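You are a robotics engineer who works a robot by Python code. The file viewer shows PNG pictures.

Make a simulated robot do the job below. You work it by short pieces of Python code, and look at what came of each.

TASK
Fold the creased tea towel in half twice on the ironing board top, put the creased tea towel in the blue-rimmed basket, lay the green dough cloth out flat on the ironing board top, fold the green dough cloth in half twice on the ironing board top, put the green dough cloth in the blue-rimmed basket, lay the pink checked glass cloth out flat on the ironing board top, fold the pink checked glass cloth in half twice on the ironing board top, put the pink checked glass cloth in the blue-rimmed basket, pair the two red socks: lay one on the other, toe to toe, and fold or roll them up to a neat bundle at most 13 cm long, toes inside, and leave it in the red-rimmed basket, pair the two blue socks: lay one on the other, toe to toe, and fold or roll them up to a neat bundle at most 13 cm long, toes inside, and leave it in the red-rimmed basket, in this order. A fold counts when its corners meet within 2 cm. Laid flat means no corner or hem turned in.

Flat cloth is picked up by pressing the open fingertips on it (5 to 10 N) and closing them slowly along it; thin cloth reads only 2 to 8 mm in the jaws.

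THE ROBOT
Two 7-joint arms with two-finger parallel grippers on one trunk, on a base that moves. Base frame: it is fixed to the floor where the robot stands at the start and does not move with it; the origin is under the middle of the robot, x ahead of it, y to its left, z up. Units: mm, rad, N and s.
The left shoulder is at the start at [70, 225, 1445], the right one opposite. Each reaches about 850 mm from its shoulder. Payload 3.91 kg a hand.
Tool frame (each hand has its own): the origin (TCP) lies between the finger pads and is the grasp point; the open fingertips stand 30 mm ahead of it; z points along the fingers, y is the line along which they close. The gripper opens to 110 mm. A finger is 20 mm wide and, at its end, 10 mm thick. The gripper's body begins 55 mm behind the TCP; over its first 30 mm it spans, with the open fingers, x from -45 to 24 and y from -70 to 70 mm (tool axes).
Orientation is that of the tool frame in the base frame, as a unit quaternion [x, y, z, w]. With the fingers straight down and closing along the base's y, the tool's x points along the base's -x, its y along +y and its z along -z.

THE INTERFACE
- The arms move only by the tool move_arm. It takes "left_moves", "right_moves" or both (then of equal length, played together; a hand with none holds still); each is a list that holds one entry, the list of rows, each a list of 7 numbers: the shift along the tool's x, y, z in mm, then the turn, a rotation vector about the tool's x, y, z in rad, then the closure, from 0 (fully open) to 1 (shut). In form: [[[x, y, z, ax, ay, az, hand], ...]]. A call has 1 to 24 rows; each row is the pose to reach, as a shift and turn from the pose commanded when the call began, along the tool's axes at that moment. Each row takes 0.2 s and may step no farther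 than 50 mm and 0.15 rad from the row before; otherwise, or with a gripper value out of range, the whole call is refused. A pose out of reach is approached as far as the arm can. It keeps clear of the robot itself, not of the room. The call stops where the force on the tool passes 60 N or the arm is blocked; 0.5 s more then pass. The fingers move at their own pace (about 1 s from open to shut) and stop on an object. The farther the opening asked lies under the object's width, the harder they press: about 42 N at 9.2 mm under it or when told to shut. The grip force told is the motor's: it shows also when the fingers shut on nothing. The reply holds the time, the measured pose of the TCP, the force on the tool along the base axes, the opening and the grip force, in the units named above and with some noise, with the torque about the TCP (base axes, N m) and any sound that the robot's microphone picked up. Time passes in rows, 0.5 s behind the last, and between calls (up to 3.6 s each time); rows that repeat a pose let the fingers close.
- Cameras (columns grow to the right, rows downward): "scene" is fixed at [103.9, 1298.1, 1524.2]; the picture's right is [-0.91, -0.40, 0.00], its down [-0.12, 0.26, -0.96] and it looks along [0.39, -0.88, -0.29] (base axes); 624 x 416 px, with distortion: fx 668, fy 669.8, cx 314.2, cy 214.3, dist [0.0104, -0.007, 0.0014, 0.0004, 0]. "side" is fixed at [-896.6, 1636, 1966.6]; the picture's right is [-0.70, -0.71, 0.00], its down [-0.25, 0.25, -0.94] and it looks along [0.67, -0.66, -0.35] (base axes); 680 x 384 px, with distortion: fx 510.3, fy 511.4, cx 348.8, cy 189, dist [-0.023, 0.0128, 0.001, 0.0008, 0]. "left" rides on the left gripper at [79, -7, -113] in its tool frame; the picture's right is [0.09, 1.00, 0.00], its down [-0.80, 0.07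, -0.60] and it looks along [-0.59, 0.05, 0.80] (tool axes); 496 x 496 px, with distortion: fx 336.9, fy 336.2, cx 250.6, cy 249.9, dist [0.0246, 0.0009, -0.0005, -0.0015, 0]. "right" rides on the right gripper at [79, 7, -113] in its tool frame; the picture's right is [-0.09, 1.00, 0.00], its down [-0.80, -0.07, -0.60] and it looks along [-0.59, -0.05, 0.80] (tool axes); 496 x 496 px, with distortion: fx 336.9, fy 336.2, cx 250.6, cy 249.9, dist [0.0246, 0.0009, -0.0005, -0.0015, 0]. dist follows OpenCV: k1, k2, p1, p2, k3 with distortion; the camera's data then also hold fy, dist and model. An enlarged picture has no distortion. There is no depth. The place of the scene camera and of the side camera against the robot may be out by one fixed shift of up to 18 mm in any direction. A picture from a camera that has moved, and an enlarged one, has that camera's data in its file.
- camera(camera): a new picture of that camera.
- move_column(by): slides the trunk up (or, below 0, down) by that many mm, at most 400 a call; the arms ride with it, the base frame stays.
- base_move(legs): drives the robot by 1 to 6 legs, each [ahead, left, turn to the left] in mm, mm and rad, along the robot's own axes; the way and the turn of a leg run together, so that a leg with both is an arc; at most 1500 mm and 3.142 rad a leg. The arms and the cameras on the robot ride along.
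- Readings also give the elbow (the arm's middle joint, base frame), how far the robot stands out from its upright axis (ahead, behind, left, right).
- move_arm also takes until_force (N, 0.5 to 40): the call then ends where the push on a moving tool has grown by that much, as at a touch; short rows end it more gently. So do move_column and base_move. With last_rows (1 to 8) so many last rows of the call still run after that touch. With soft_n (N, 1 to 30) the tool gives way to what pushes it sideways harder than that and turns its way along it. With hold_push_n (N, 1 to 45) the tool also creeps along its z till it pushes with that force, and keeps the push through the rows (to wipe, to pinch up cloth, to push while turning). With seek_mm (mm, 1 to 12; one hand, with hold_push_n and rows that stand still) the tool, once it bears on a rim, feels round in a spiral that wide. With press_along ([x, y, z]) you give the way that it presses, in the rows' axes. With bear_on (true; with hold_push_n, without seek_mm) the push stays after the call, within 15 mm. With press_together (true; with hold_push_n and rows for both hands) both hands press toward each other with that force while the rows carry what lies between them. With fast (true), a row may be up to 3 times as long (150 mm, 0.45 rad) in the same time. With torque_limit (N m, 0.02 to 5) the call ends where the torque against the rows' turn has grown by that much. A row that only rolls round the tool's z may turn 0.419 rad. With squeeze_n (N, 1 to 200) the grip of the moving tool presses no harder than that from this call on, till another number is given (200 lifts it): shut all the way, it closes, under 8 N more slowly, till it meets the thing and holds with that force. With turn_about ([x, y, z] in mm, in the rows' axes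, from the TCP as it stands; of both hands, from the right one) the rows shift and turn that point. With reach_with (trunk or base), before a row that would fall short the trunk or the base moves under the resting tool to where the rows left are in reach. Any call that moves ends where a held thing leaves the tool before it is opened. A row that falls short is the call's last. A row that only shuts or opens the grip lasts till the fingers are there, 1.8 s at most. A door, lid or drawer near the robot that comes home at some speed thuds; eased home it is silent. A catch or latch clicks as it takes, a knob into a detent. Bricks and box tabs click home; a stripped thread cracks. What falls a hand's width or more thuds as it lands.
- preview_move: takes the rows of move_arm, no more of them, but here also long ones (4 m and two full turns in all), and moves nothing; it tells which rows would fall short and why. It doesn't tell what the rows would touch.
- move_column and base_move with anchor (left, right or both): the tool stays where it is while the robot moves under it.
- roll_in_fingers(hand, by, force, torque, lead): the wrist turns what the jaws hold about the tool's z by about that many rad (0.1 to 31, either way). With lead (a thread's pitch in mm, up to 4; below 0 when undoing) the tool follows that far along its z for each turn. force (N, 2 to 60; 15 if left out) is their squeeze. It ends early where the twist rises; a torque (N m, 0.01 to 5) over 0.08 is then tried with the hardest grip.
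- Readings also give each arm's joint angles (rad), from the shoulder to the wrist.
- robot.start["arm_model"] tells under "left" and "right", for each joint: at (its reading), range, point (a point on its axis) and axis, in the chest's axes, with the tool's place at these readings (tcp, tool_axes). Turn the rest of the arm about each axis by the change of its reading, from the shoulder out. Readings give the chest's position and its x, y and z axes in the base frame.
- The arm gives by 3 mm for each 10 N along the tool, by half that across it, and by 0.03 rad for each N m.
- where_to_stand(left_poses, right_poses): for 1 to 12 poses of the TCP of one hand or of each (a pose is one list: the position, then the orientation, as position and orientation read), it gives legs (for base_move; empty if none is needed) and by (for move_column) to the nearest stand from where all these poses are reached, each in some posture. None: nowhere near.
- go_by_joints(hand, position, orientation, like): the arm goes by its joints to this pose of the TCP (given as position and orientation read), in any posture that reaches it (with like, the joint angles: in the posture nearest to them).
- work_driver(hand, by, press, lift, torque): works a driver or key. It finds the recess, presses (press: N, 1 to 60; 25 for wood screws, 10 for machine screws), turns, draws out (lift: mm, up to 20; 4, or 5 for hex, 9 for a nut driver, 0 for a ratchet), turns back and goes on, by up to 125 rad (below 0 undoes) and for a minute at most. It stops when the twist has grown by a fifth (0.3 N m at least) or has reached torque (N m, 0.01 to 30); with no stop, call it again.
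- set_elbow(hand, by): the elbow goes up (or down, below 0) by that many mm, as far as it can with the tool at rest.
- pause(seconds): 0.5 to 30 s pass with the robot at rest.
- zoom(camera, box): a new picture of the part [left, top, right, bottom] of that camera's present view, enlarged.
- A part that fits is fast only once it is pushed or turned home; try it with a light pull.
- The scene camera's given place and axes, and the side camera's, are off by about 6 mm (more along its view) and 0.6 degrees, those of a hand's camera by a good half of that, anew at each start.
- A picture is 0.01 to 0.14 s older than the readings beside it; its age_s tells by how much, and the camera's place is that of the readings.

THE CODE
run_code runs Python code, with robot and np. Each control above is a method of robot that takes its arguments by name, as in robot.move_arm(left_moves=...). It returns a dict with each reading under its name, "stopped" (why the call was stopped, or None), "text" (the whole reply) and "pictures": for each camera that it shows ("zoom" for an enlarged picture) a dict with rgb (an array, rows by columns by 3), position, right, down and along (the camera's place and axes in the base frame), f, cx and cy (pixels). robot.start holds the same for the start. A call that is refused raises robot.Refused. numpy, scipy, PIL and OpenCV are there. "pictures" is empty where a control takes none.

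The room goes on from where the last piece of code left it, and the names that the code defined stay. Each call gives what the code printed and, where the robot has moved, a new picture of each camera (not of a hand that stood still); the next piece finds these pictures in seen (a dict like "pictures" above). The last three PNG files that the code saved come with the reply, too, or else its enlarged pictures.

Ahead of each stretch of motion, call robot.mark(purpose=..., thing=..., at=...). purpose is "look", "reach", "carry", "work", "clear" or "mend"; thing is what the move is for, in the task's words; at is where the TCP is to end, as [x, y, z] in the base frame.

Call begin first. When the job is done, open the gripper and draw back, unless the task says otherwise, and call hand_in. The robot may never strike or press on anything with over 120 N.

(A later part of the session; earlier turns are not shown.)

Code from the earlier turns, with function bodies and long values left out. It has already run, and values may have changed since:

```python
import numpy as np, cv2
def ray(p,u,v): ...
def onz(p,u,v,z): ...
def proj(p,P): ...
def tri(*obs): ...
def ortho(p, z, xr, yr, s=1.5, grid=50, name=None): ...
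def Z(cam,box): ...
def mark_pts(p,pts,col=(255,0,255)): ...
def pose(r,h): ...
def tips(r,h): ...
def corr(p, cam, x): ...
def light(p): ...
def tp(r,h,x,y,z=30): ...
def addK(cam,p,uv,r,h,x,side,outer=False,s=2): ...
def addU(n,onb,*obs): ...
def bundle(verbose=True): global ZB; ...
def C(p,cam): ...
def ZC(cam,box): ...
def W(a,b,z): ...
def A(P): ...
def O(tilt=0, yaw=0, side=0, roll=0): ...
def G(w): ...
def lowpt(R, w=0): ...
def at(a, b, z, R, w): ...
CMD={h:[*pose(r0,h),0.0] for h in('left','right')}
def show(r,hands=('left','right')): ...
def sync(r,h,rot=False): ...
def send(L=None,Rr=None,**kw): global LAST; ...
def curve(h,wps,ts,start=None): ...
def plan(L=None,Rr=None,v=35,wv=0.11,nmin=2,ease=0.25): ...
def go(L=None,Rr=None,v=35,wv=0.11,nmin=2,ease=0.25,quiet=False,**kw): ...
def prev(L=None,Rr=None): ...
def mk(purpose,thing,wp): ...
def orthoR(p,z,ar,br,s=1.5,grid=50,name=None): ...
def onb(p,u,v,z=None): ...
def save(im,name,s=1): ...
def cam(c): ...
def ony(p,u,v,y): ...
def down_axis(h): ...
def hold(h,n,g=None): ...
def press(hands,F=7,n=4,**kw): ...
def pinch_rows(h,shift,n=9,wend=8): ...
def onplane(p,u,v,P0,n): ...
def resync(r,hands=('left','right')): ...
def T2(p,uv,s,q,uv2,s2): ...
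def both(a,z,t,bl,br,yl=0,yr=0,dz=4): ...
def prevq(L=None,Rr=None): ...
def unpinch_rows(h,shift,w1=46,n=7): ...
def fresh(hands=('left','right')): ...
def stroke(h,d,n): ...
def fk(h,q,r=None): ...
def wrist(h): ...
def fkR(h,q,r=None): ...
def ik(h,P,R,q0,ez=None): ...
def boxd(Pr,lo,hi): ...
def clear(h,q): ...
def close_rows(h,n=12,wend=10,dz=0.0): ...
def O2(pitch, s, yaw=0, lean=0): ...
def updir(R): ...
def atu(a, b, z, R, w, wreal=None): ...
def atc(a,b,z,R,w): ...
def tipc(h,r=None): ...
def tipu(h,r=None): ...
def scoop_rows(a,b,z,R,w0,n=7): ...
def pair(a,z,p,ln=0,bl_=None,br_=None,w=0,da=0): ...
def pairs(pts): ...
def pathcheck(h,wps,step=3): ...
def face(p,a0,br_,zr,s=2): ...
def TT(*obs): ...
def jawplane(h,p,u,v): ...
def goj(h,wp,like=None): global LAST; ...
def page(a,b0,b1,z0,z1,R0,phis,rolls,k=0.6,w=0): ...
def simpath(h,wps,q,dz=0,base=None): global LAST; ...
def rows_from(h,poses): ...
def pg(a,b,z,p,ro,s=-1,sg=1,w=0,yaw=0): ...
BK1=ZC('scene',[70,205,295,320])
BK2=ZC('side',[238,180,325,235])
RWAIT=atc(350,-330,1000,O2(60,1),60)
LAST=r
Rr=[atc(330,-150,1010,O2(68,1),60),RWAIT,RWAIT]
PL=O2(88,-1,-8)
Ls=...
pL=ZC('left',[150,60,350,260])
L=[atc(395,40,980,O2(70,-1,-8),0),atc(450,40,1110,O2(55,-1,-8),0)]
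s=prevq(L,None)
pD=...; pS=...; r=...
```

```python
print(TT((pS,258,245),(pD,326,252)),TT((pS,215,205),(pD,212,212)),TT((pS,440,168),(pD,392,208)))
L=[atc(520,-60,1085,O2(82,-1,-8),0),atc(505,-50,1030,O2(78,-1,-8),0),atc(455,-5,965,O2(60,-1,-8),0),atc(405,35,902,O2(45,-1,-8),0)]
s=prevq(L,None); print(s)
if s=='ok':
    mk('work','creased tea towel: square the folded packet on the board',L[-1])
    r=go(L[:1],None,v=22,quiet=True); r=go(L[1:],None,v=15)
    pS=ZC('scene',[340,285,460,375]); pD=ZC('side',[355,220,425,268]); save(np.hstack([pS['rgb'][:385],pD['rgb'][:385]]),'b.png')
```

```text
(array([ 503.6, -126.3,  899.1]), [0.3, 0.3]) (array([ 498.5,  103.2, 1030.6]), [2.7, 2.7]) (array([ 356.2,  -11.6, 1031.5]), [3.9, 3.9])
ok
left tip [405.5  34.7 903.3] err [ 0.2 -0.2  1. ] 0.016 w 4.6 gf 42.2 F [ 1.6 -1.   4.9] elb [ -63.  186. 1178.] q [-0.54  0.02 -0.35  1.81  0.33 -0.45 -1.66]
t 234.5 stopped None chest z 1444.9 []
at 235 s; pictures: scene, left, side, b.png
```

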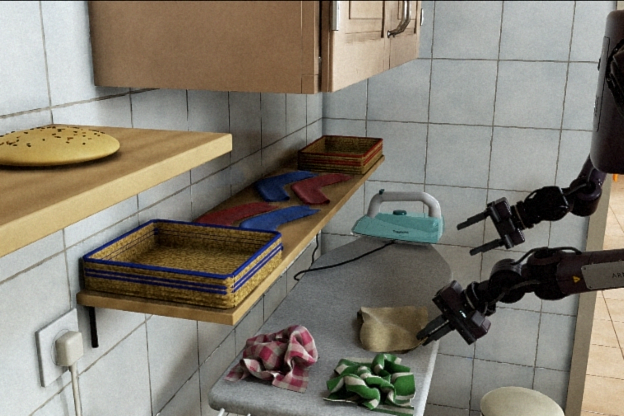

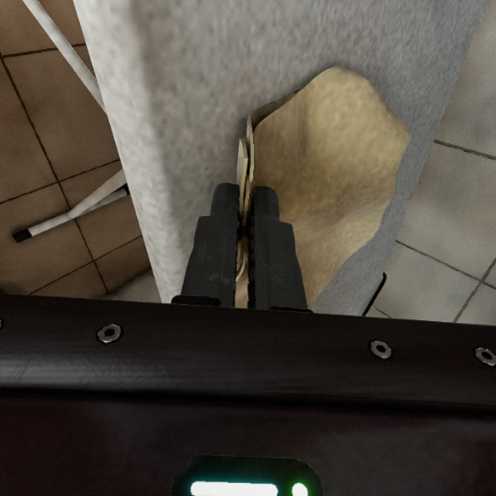

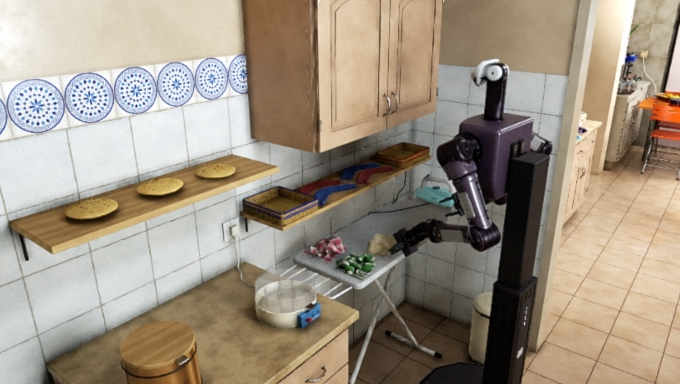

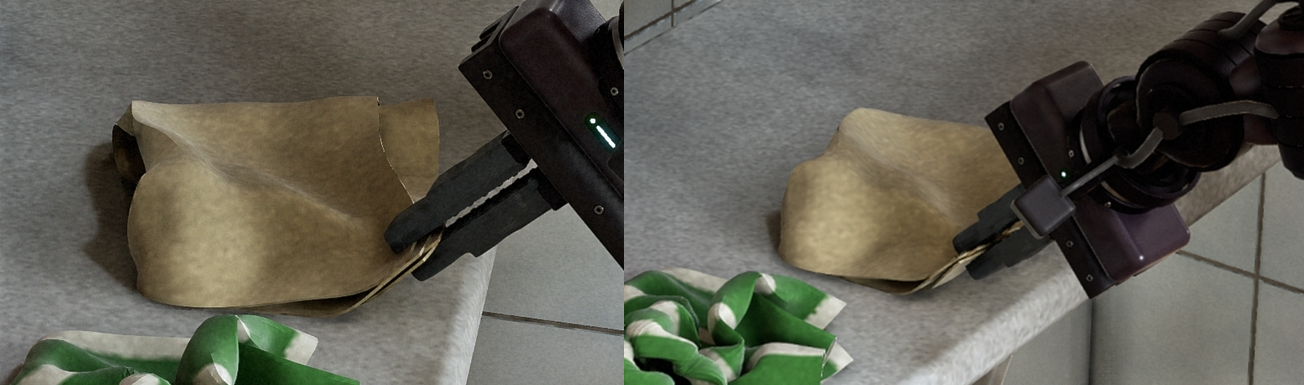

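```python
fresh(['left'])
L=[atc(385,25,912,O2(62,-1,-14),0),atc(335,12,900,O2(82,-1,-22),0)]
Rr=[atc(320,-220,940,O2(75,1,5),70),atc(300,-150,890,O2(88,1,8),70)]
s=prevq(L,Rr); print(s)
if s=='ok':
    mk('mend','creased tea towel: bring its near side over the rim',L[-1])
    r=go(L,Rr,v=16,wv=0.07)
    pS=ZC('scene',[360,285,480,375]); pR=ZC('right',[120,20,400,300]); save(np.hstack([pS['rgb'],pR['rgb'][:414]]),'b.png')
    orthoR(pS,890,(300,560),(-220,120),s=2,name='c.png');
```

```text
ok
left tip [334.5  12.5 898.7] err [-0.4  0.7 -1.3] 0.008 w 4.4 gf 41.9 F [-0.1  1.6  0.1] elb [ -73.  233. 1190.] q [-0.6   0.18 -0.44  1.44  0.21  0.62 -1.54]
right tip [ 299.7 -150.8  890. ] err [-0.3 -0.7 -0. ] 0.004 w 69.5 gf 0.0 F [ 1.1 -0.6 -0.5] elb [ -33. -328. 1157.] q [-0.24  0.26 -1.19  1.02  1.22  0.5  -0.83]
t 239.0 stopped None chest z 1444.2 []
at 239 s; pictures: scene, right, left, side, b.png, c.png
```

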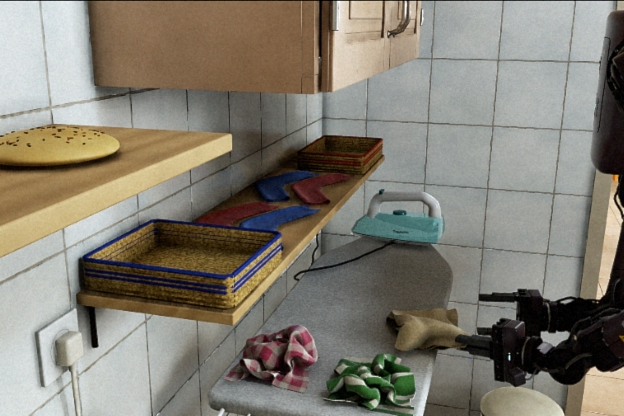

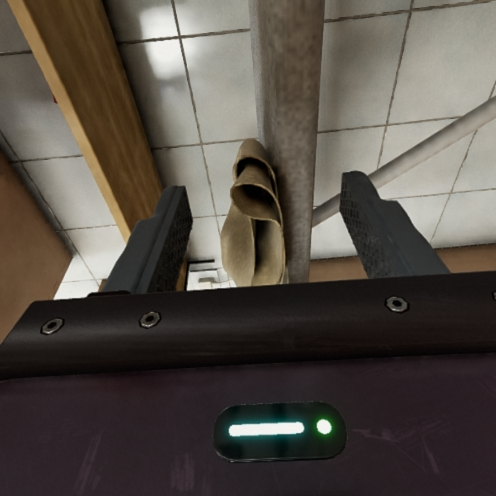

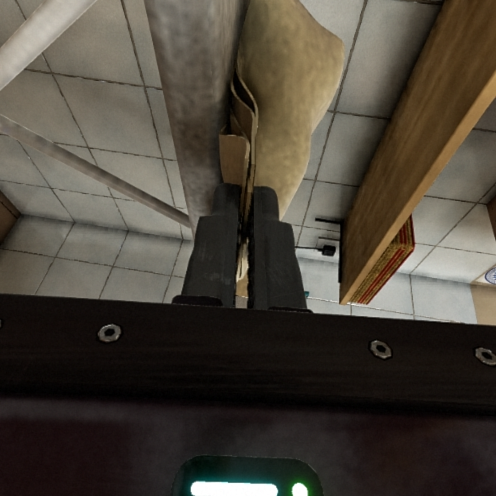

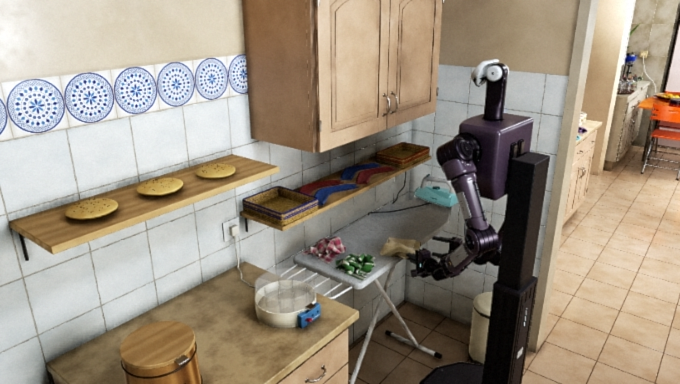

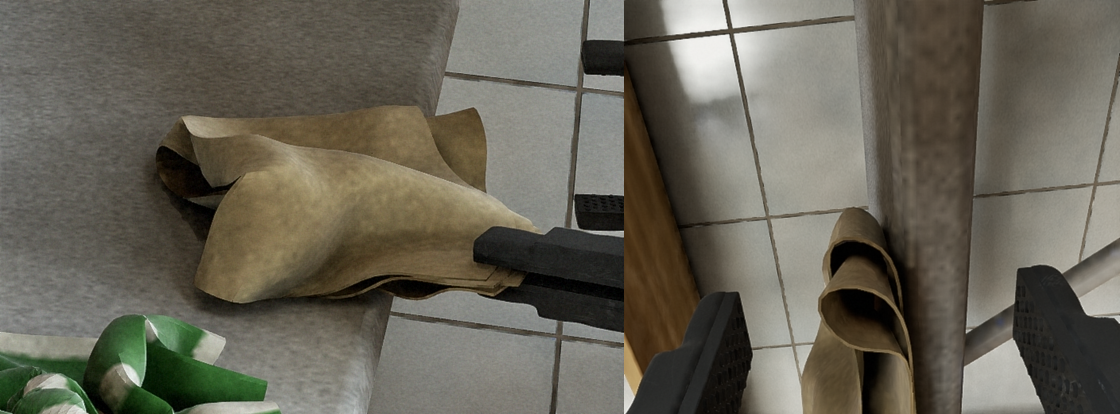

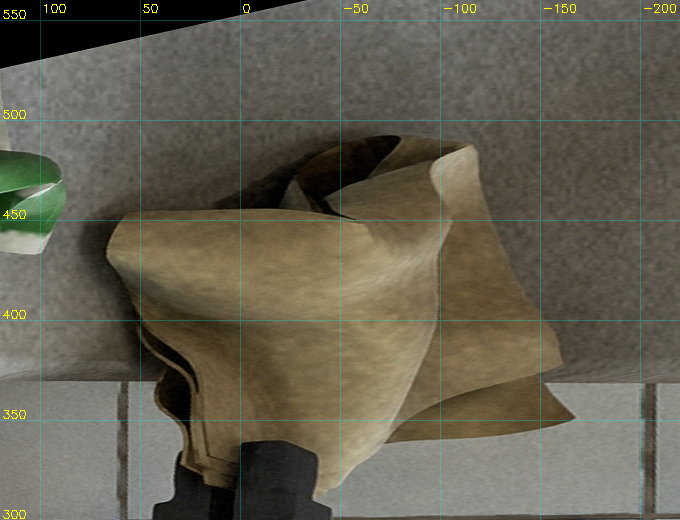

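```python
p1=ZC('scene',[300,260,480,380]); save(p1,'a1.png')
p2=cam('right'); save(p2,'a2.png',2)
p3=cam('left'); save(p3,'a3.png',2)
```

```text
at 239 s; pictures: a1.png, a2.png, a3.png
```

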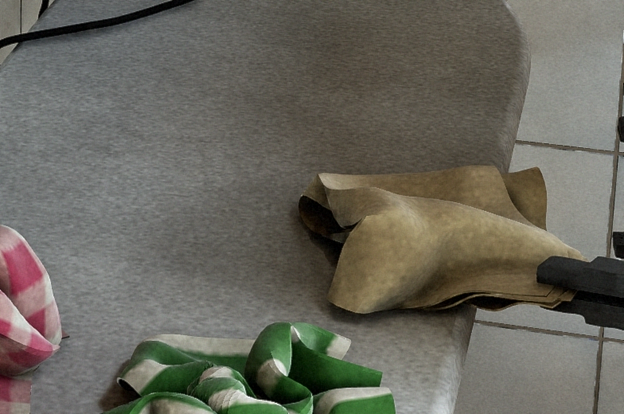

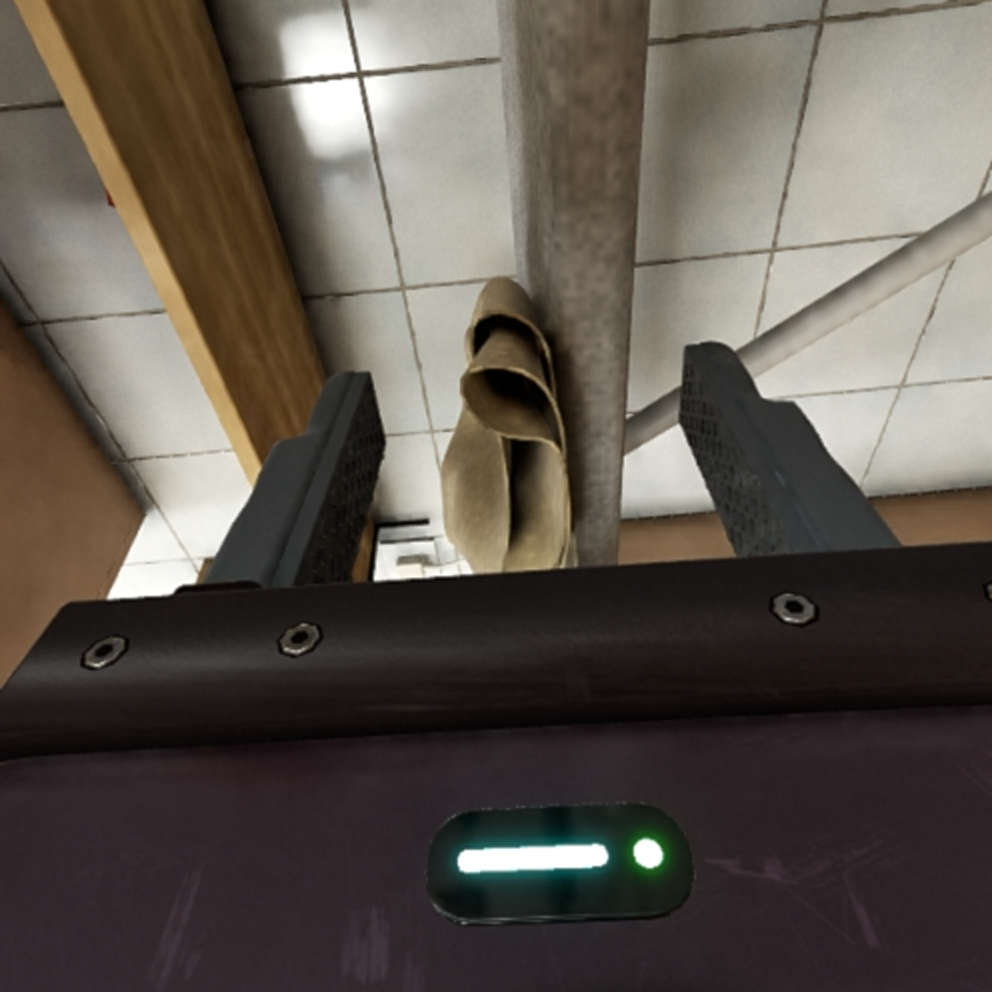

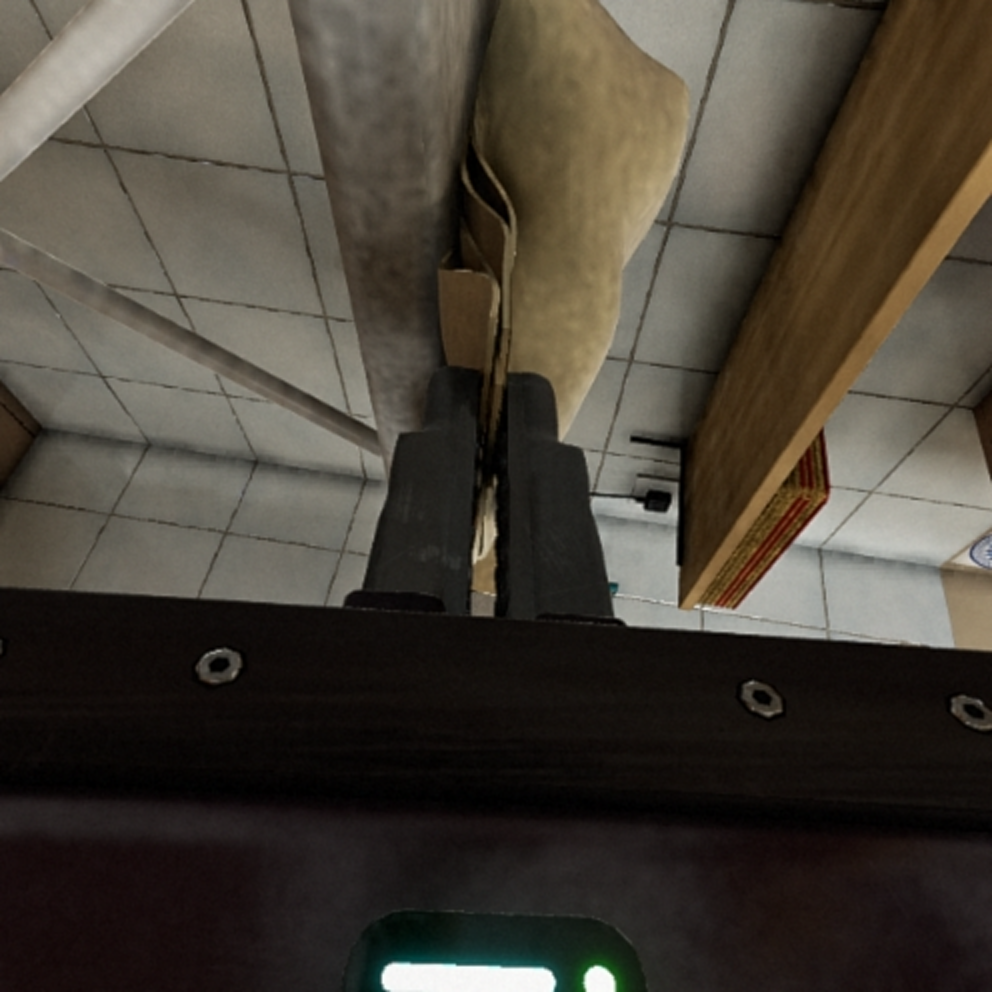

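```python
p=cam('scene'); save(p,'a1.png',2)
p=cam('side'); save(p,'a2.png',2)
p3=ZC('side',[355,200,450,275]); save(p3,'a3.png',1.5)
```

```text
at 239 s; pictures: a1.png, a2.png, a3.png
```

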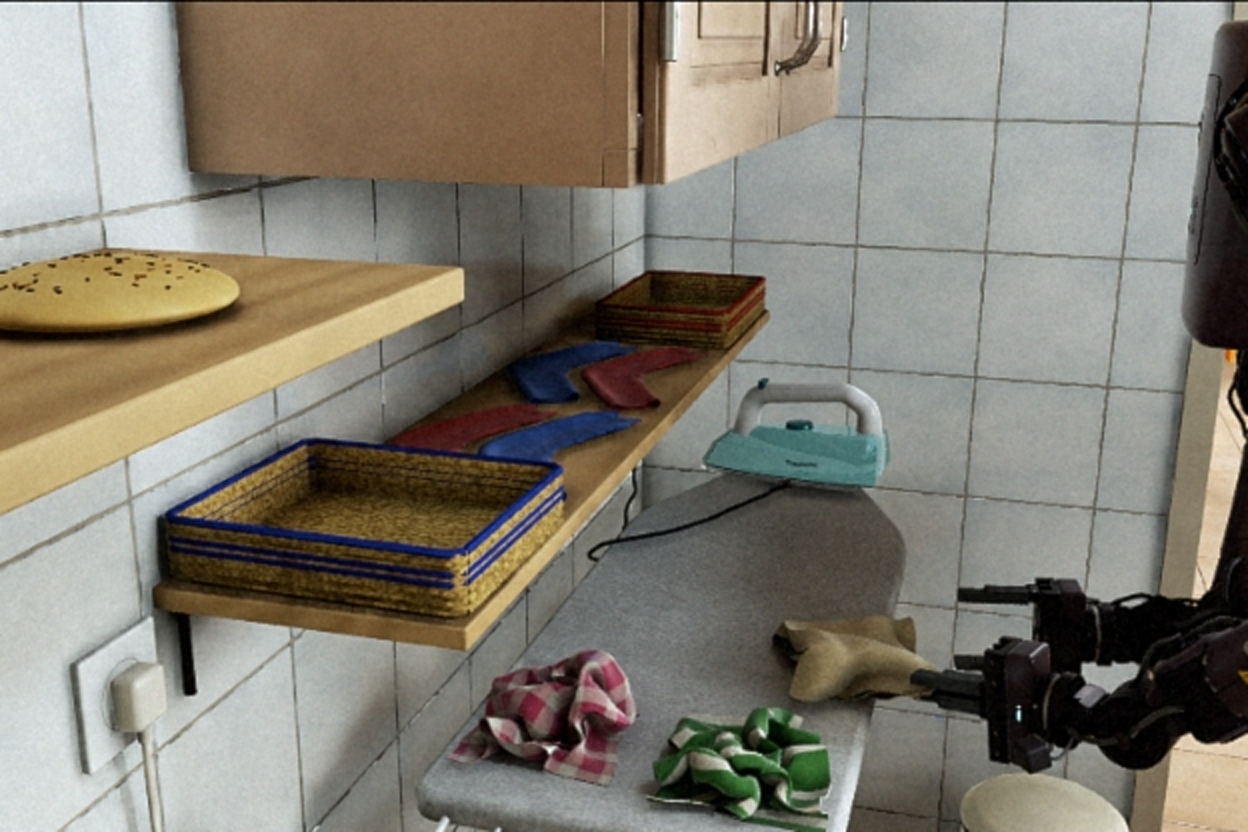

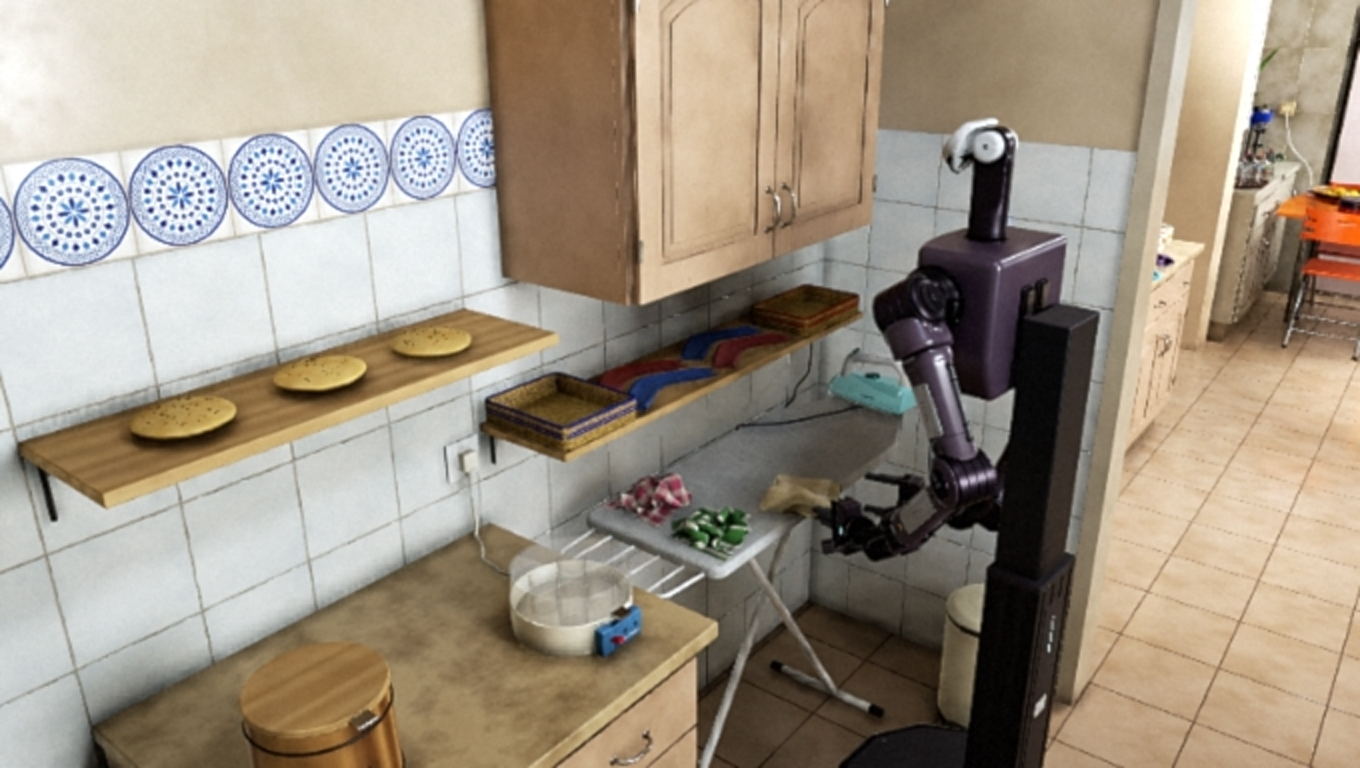

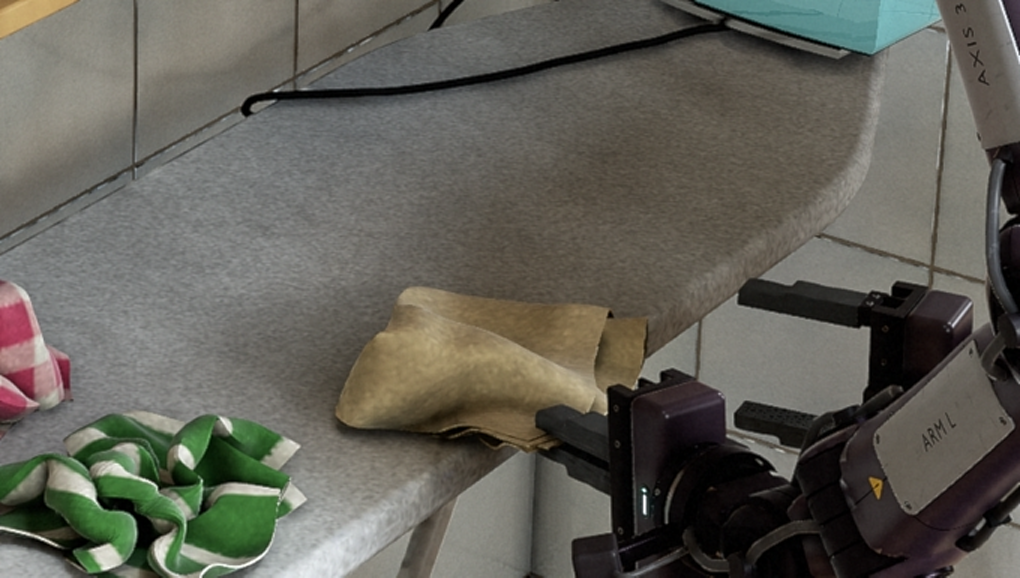

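```python
ps=ZC('scene',[385,290,465,345]); save(ps,'a1.png',1.5)
pd=ZC('side',[385,218,435,252]); save(pd,'a2.png',1.3)
pr=ZC('right',[190,120,330,260]); save(pr,'a3.png',1.5)
print(ps['rgb'].shape,pd['rgb'].shape,pr['rgb'].shape)
show(LAST)
```

```text
(414, 624, 3) (385, 680, 3) (496, 496, 3)
left tip [334.5  12.5 898.7] err [-0.4  0.7 -1.3] 0.008 w 4.4 gf 41.9 F [-0.1  1.6  0.1] elb [ -73.  233. 1190.] q [-0.6   0.18 -0.44  1.44  0.21  0.62 -1.54]
right tip [ 299.7 -150.8  890. ] err [-0.3 -0.7 -0. ] 0.004 w 69.5 gf 0.0 F [ 1.1 -0.6 -0.5] elb [ -33. -328. 1157.] q [-0.24  0.26 -1.19  1.02  1.22  0.5  -0.83]
t 239.0 stopped None chest z 1444.2 []
at 239 s; pictures: a1.png, a2.png, a3.png
```

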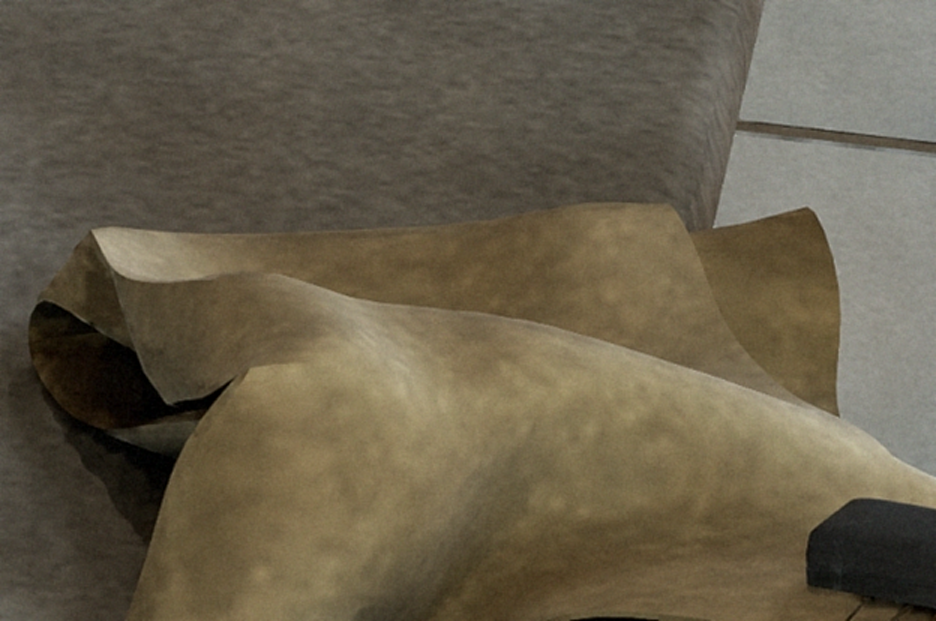

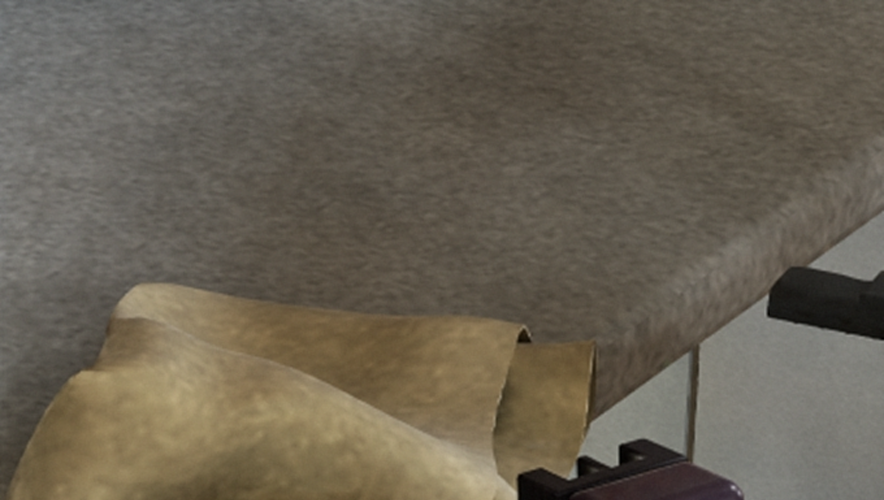

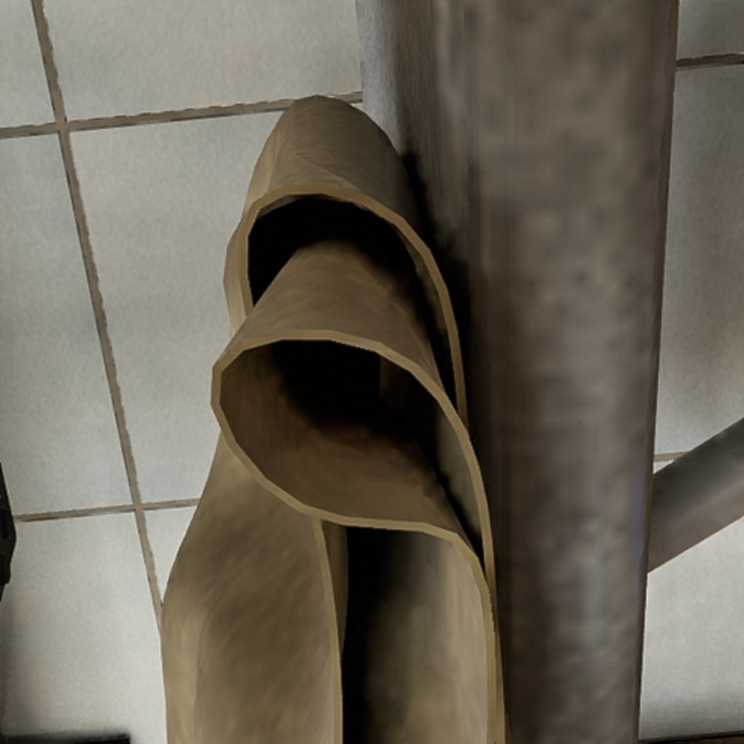

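```python
print(TT((ps,808/1.5,207/1.5),(pr,215/1.5,368/1.5),(pd,594/1.3,341/1.3)))
print(TT((ps,672/1.5,205/1.5),(pr,245/1.5,218/1.5),(pd,523/1.3,324/1.3)))
```

```text
(array([ 348.7, -125.7,  909. ]), [0.5, 1.1, 0.7])
(array([ 375.6, -129.7,  904.6]), [0.9, 1.1, 0.4])
at 239 s; pictures: none, as the robot has not moved
```

```python
R1=O2(86,1,6)
w1=[atc(335,-125,891,R1,64),atc(361,-120,890,R1,60)]
print(prevq(None,w1))
mk('reach','creased tea towel',w1[-1])
r=go(None,w1,v=25)
r=send(None,close_rows('right',n=5,wend=10)); show(r,['right'])
```

```text
ok
right tip [ 360.7 -120.1  890.5] err [-0.3 -0.1  0.4] 0.006 w 60.5 gf 0.1 F [-0.9 -1.8 -0.4] elb [  -3. -305. 1148.] q [-0.14  0.18 -1.17  1.    1.12  0.39 -0.91]
t 240.8 stopped None chest z 1444.2 []
right tip [ 360.3 -120.8  890.5] err [-0.7 -0.8  0.5] 0.003 w 3.5 gf 5.7 F [-0.8 -1.  -0.7] elb [  -3. -307. 1148.] q [-0.15  0.18 -1.17  1.02  1.12  0.39 -0.92]
t 253.2 stopped None chest z 1444.2 []
at 253 s; pictures: scene, right, side
```

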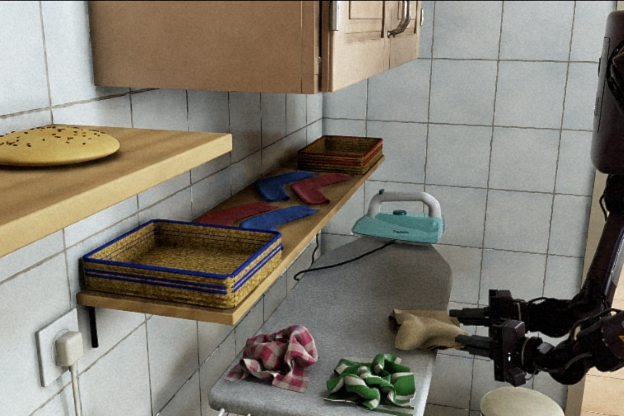

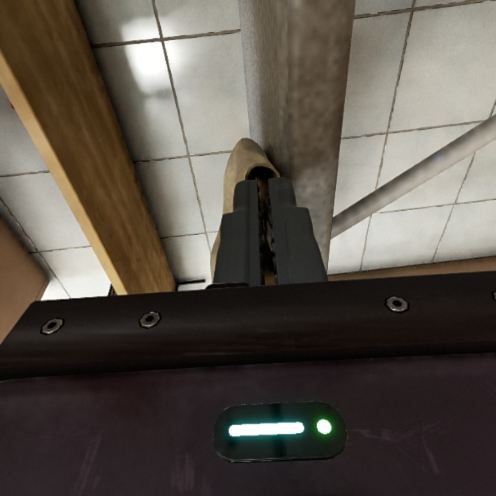

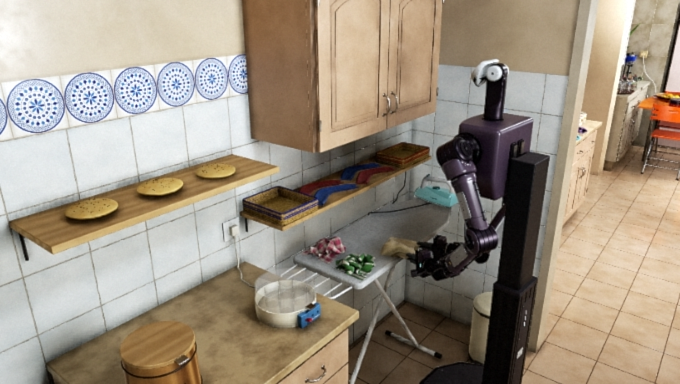

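```python
L=[atc(318,24,897,O2(84,-1,-18),0),atc(305,30,893,O2(85,-1,-15),0)]
Rr=[atc(335,-120,894,O2(86,1,6),0),atc(312,-118,890,O2(87,1,6),0)]
print(prevq(L,Rr))
mk('work','creased tea towel',Rr[-1])
r=go(L,Rr,v=12,squeeze_n=200)
ps=ZC('scene',[360,280,480,360]); save(ps,'a1.png',1.5)
pd=ZC('side',[375,212,445,258]); save(pd,'a2.png',1.3)
pr=ZC('right',[180,100,340,260]); save(pr,'a3.png',1.5)
```

```text
ok
left tip [304.3  30.3 891.4] err [-0.7  0.5 -1.7] 0.011 w 4.4 gf 42.3 F [ 0.2 -1.2  0.9] elb [ -89.  208. 1195.] q [-0.65  0.09 -0.4   1.34  0.29  0.79 -1.52]
right tip [ 311.6 -118.3  890.3] err [-0.4 -0.3  0.2] 0.007 w 3.5 gf 6.0 F [-0.5 -0.5 -0.7] elb [ -29. -301. 1152.] q [-0.23  0.17 -1.17  1.    1.2   0.47 -0.89]
t 255.4 stopped None chest z 1444.2 []
at 255 s; pictures: scene, right, left, side, a1.png, a2.png, a3.png
```

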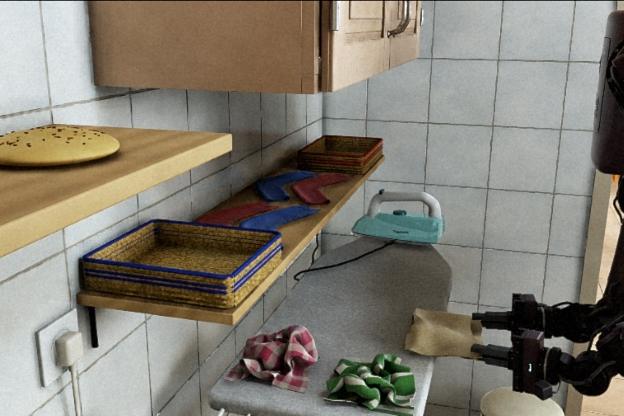

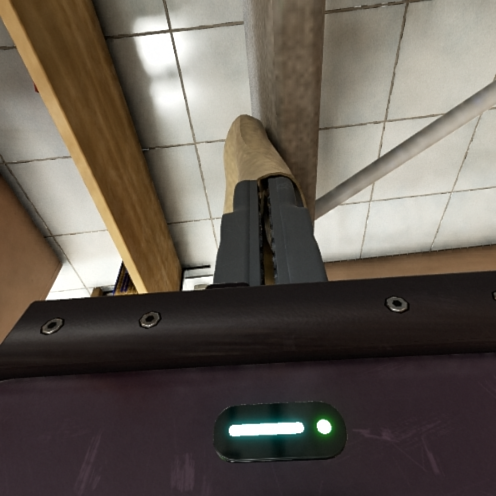

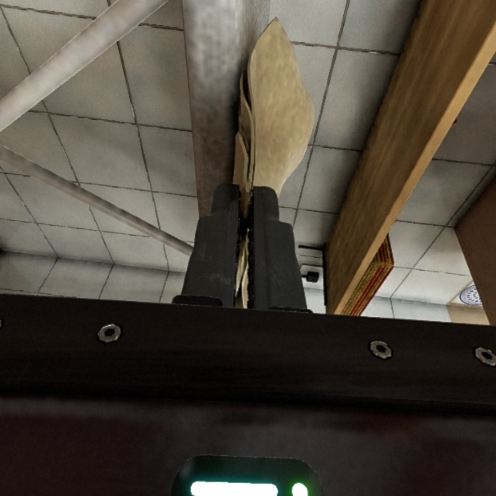

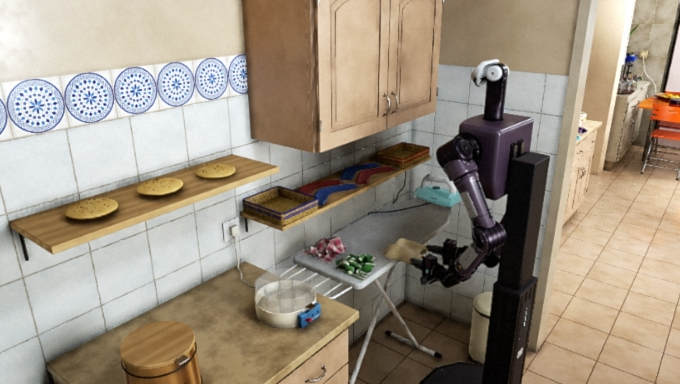

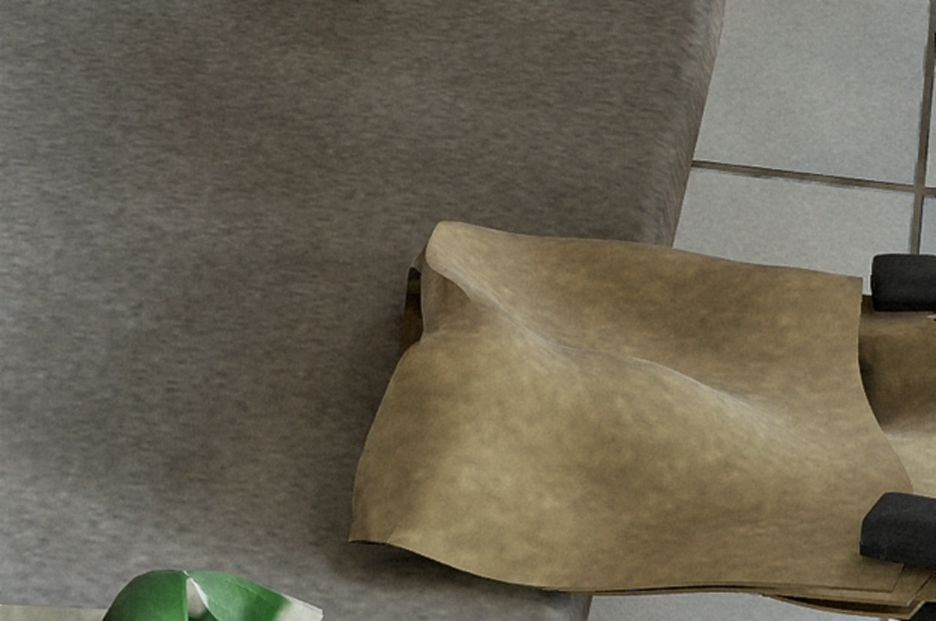

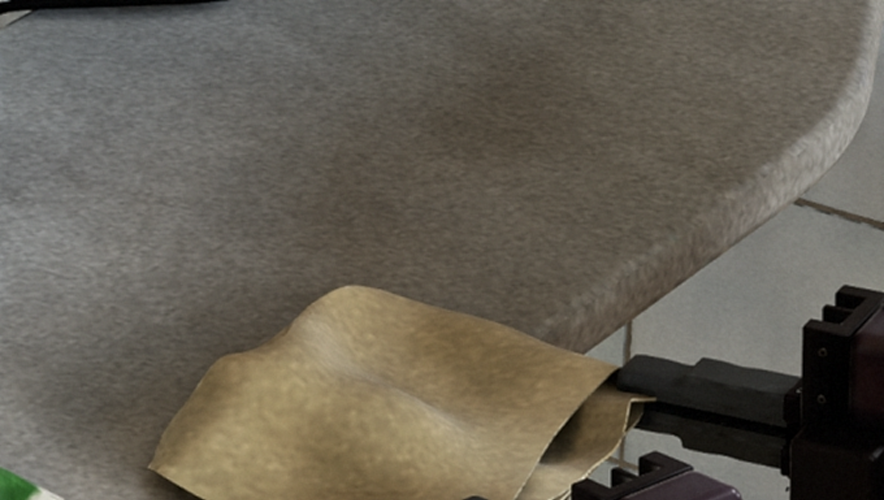

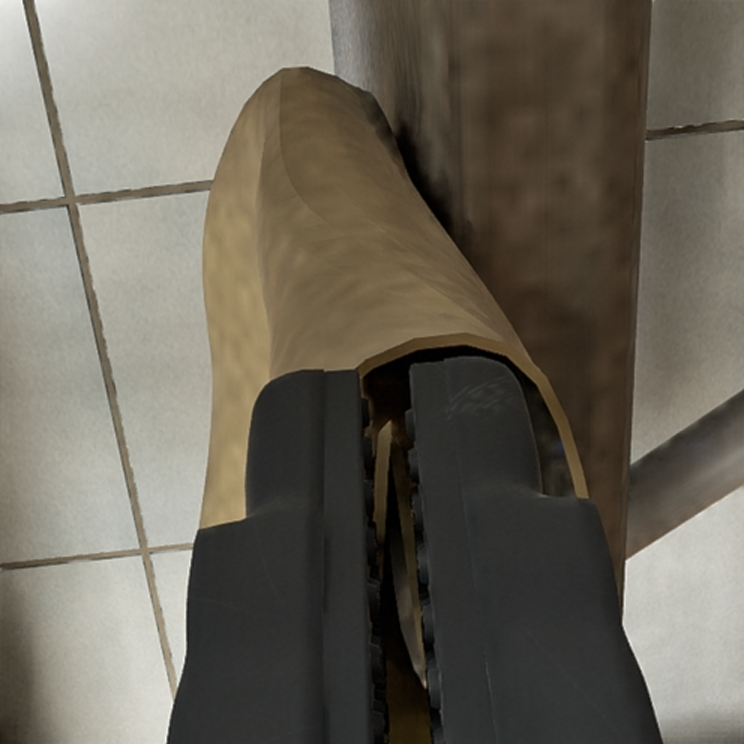

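```python
R1=O2(87,1,6)
w1=[atc(309,-118,887,R1,30),atc(309,-118,884,R1,62)]
mk('reach','creased tea towel',atc(342,-113,884,R1,62))
r=go(None,w1,v=12,squeeze_n=200)
pr=ZC('right',[170,100,350,280]); save(pr,'a3.png',1.5)
ps=ZC('scene',[380,280,500,360]); save(ps,'a1.png',1.5)
```

```text
right tip [ 308.9 -118.8  884.2] err [-0.1 -0.8  0.2] 0.004 w 61.8 gf 0.0 F [-0.2 -1.1 -0.3] elb [ -29. -295. 1151.] q [-0.24  0.15 -1.16  0.95  1.2   0.5  -0.88]
t 256.5 stopped None chest z 1444.2 []
at 257 s; pictures: scene, right, side, a3.png, a1.png
```

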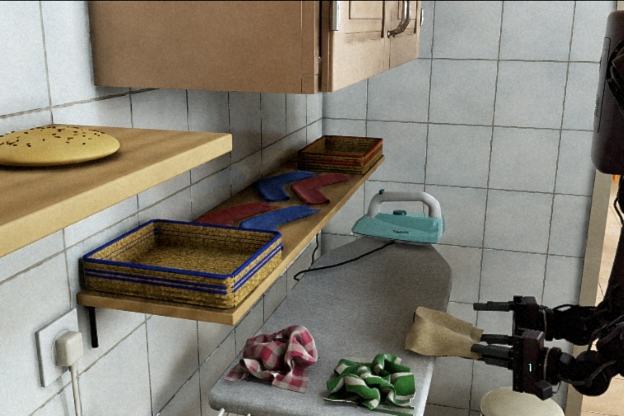

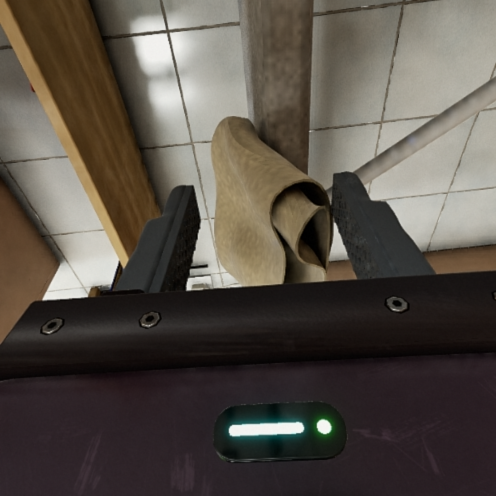

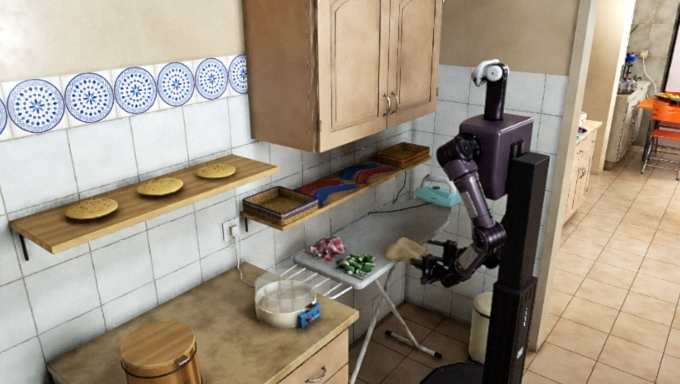

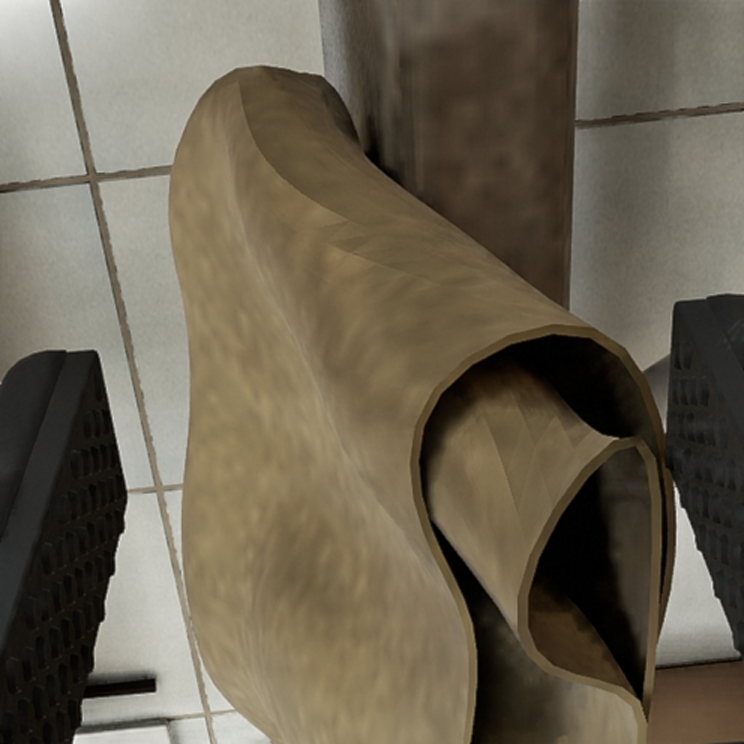

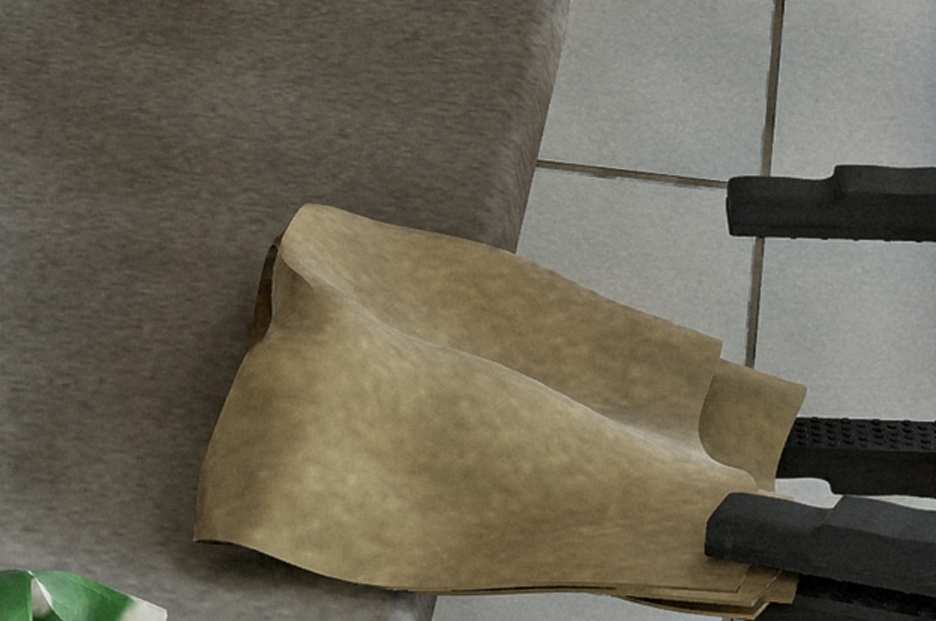

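```python
R1=O2(87,1,6)
w1=[atc(309,-114,868,R1,70),atc(328,-111,866,R1,70),atc(340,-109,872,R1,66)]
print(prevq(None,w1))
r=go(None,w1,v=12)
r=send(None,close_rows('right',n=5,wend=10,dz=14)); show(r,['right'])
pr=ZC('right',[170,100,350,280]); save(pr,'a3.png',1.5)
ps=ZC('scene',[380,280,500,360]); save(ps,'a1.png',1.5)
```

```text
ok
right tip [ 339.9 -109.4  871.8] err [-0.1 -0.3 -0.2] 0.004 w 65.8 gf 0.1 F [-0.7 -1.6 -1.8] elb [  -6. -271. 1147.] q [-0.17  0.06 -1.11  0.82  1.16  0.52 -0.86]
t 258.1 stopped None chest z 1444.2 []
right tip [ 339.7 -109.5  886.5] err [-0.3 -0.5  0.4] 0.006 w 4.2 gf 41.7 F [-0.2 -1.7 -1.9] elb [ -13. -288. 1148.] q [-0.18  0.12 -1.15  0.94  1.16  0.47 -0.9 ]
t 260.2 stopped None chest z 1444.2 []
at 260 s; pictures: scene, right, side, a3.png, a1.png
```

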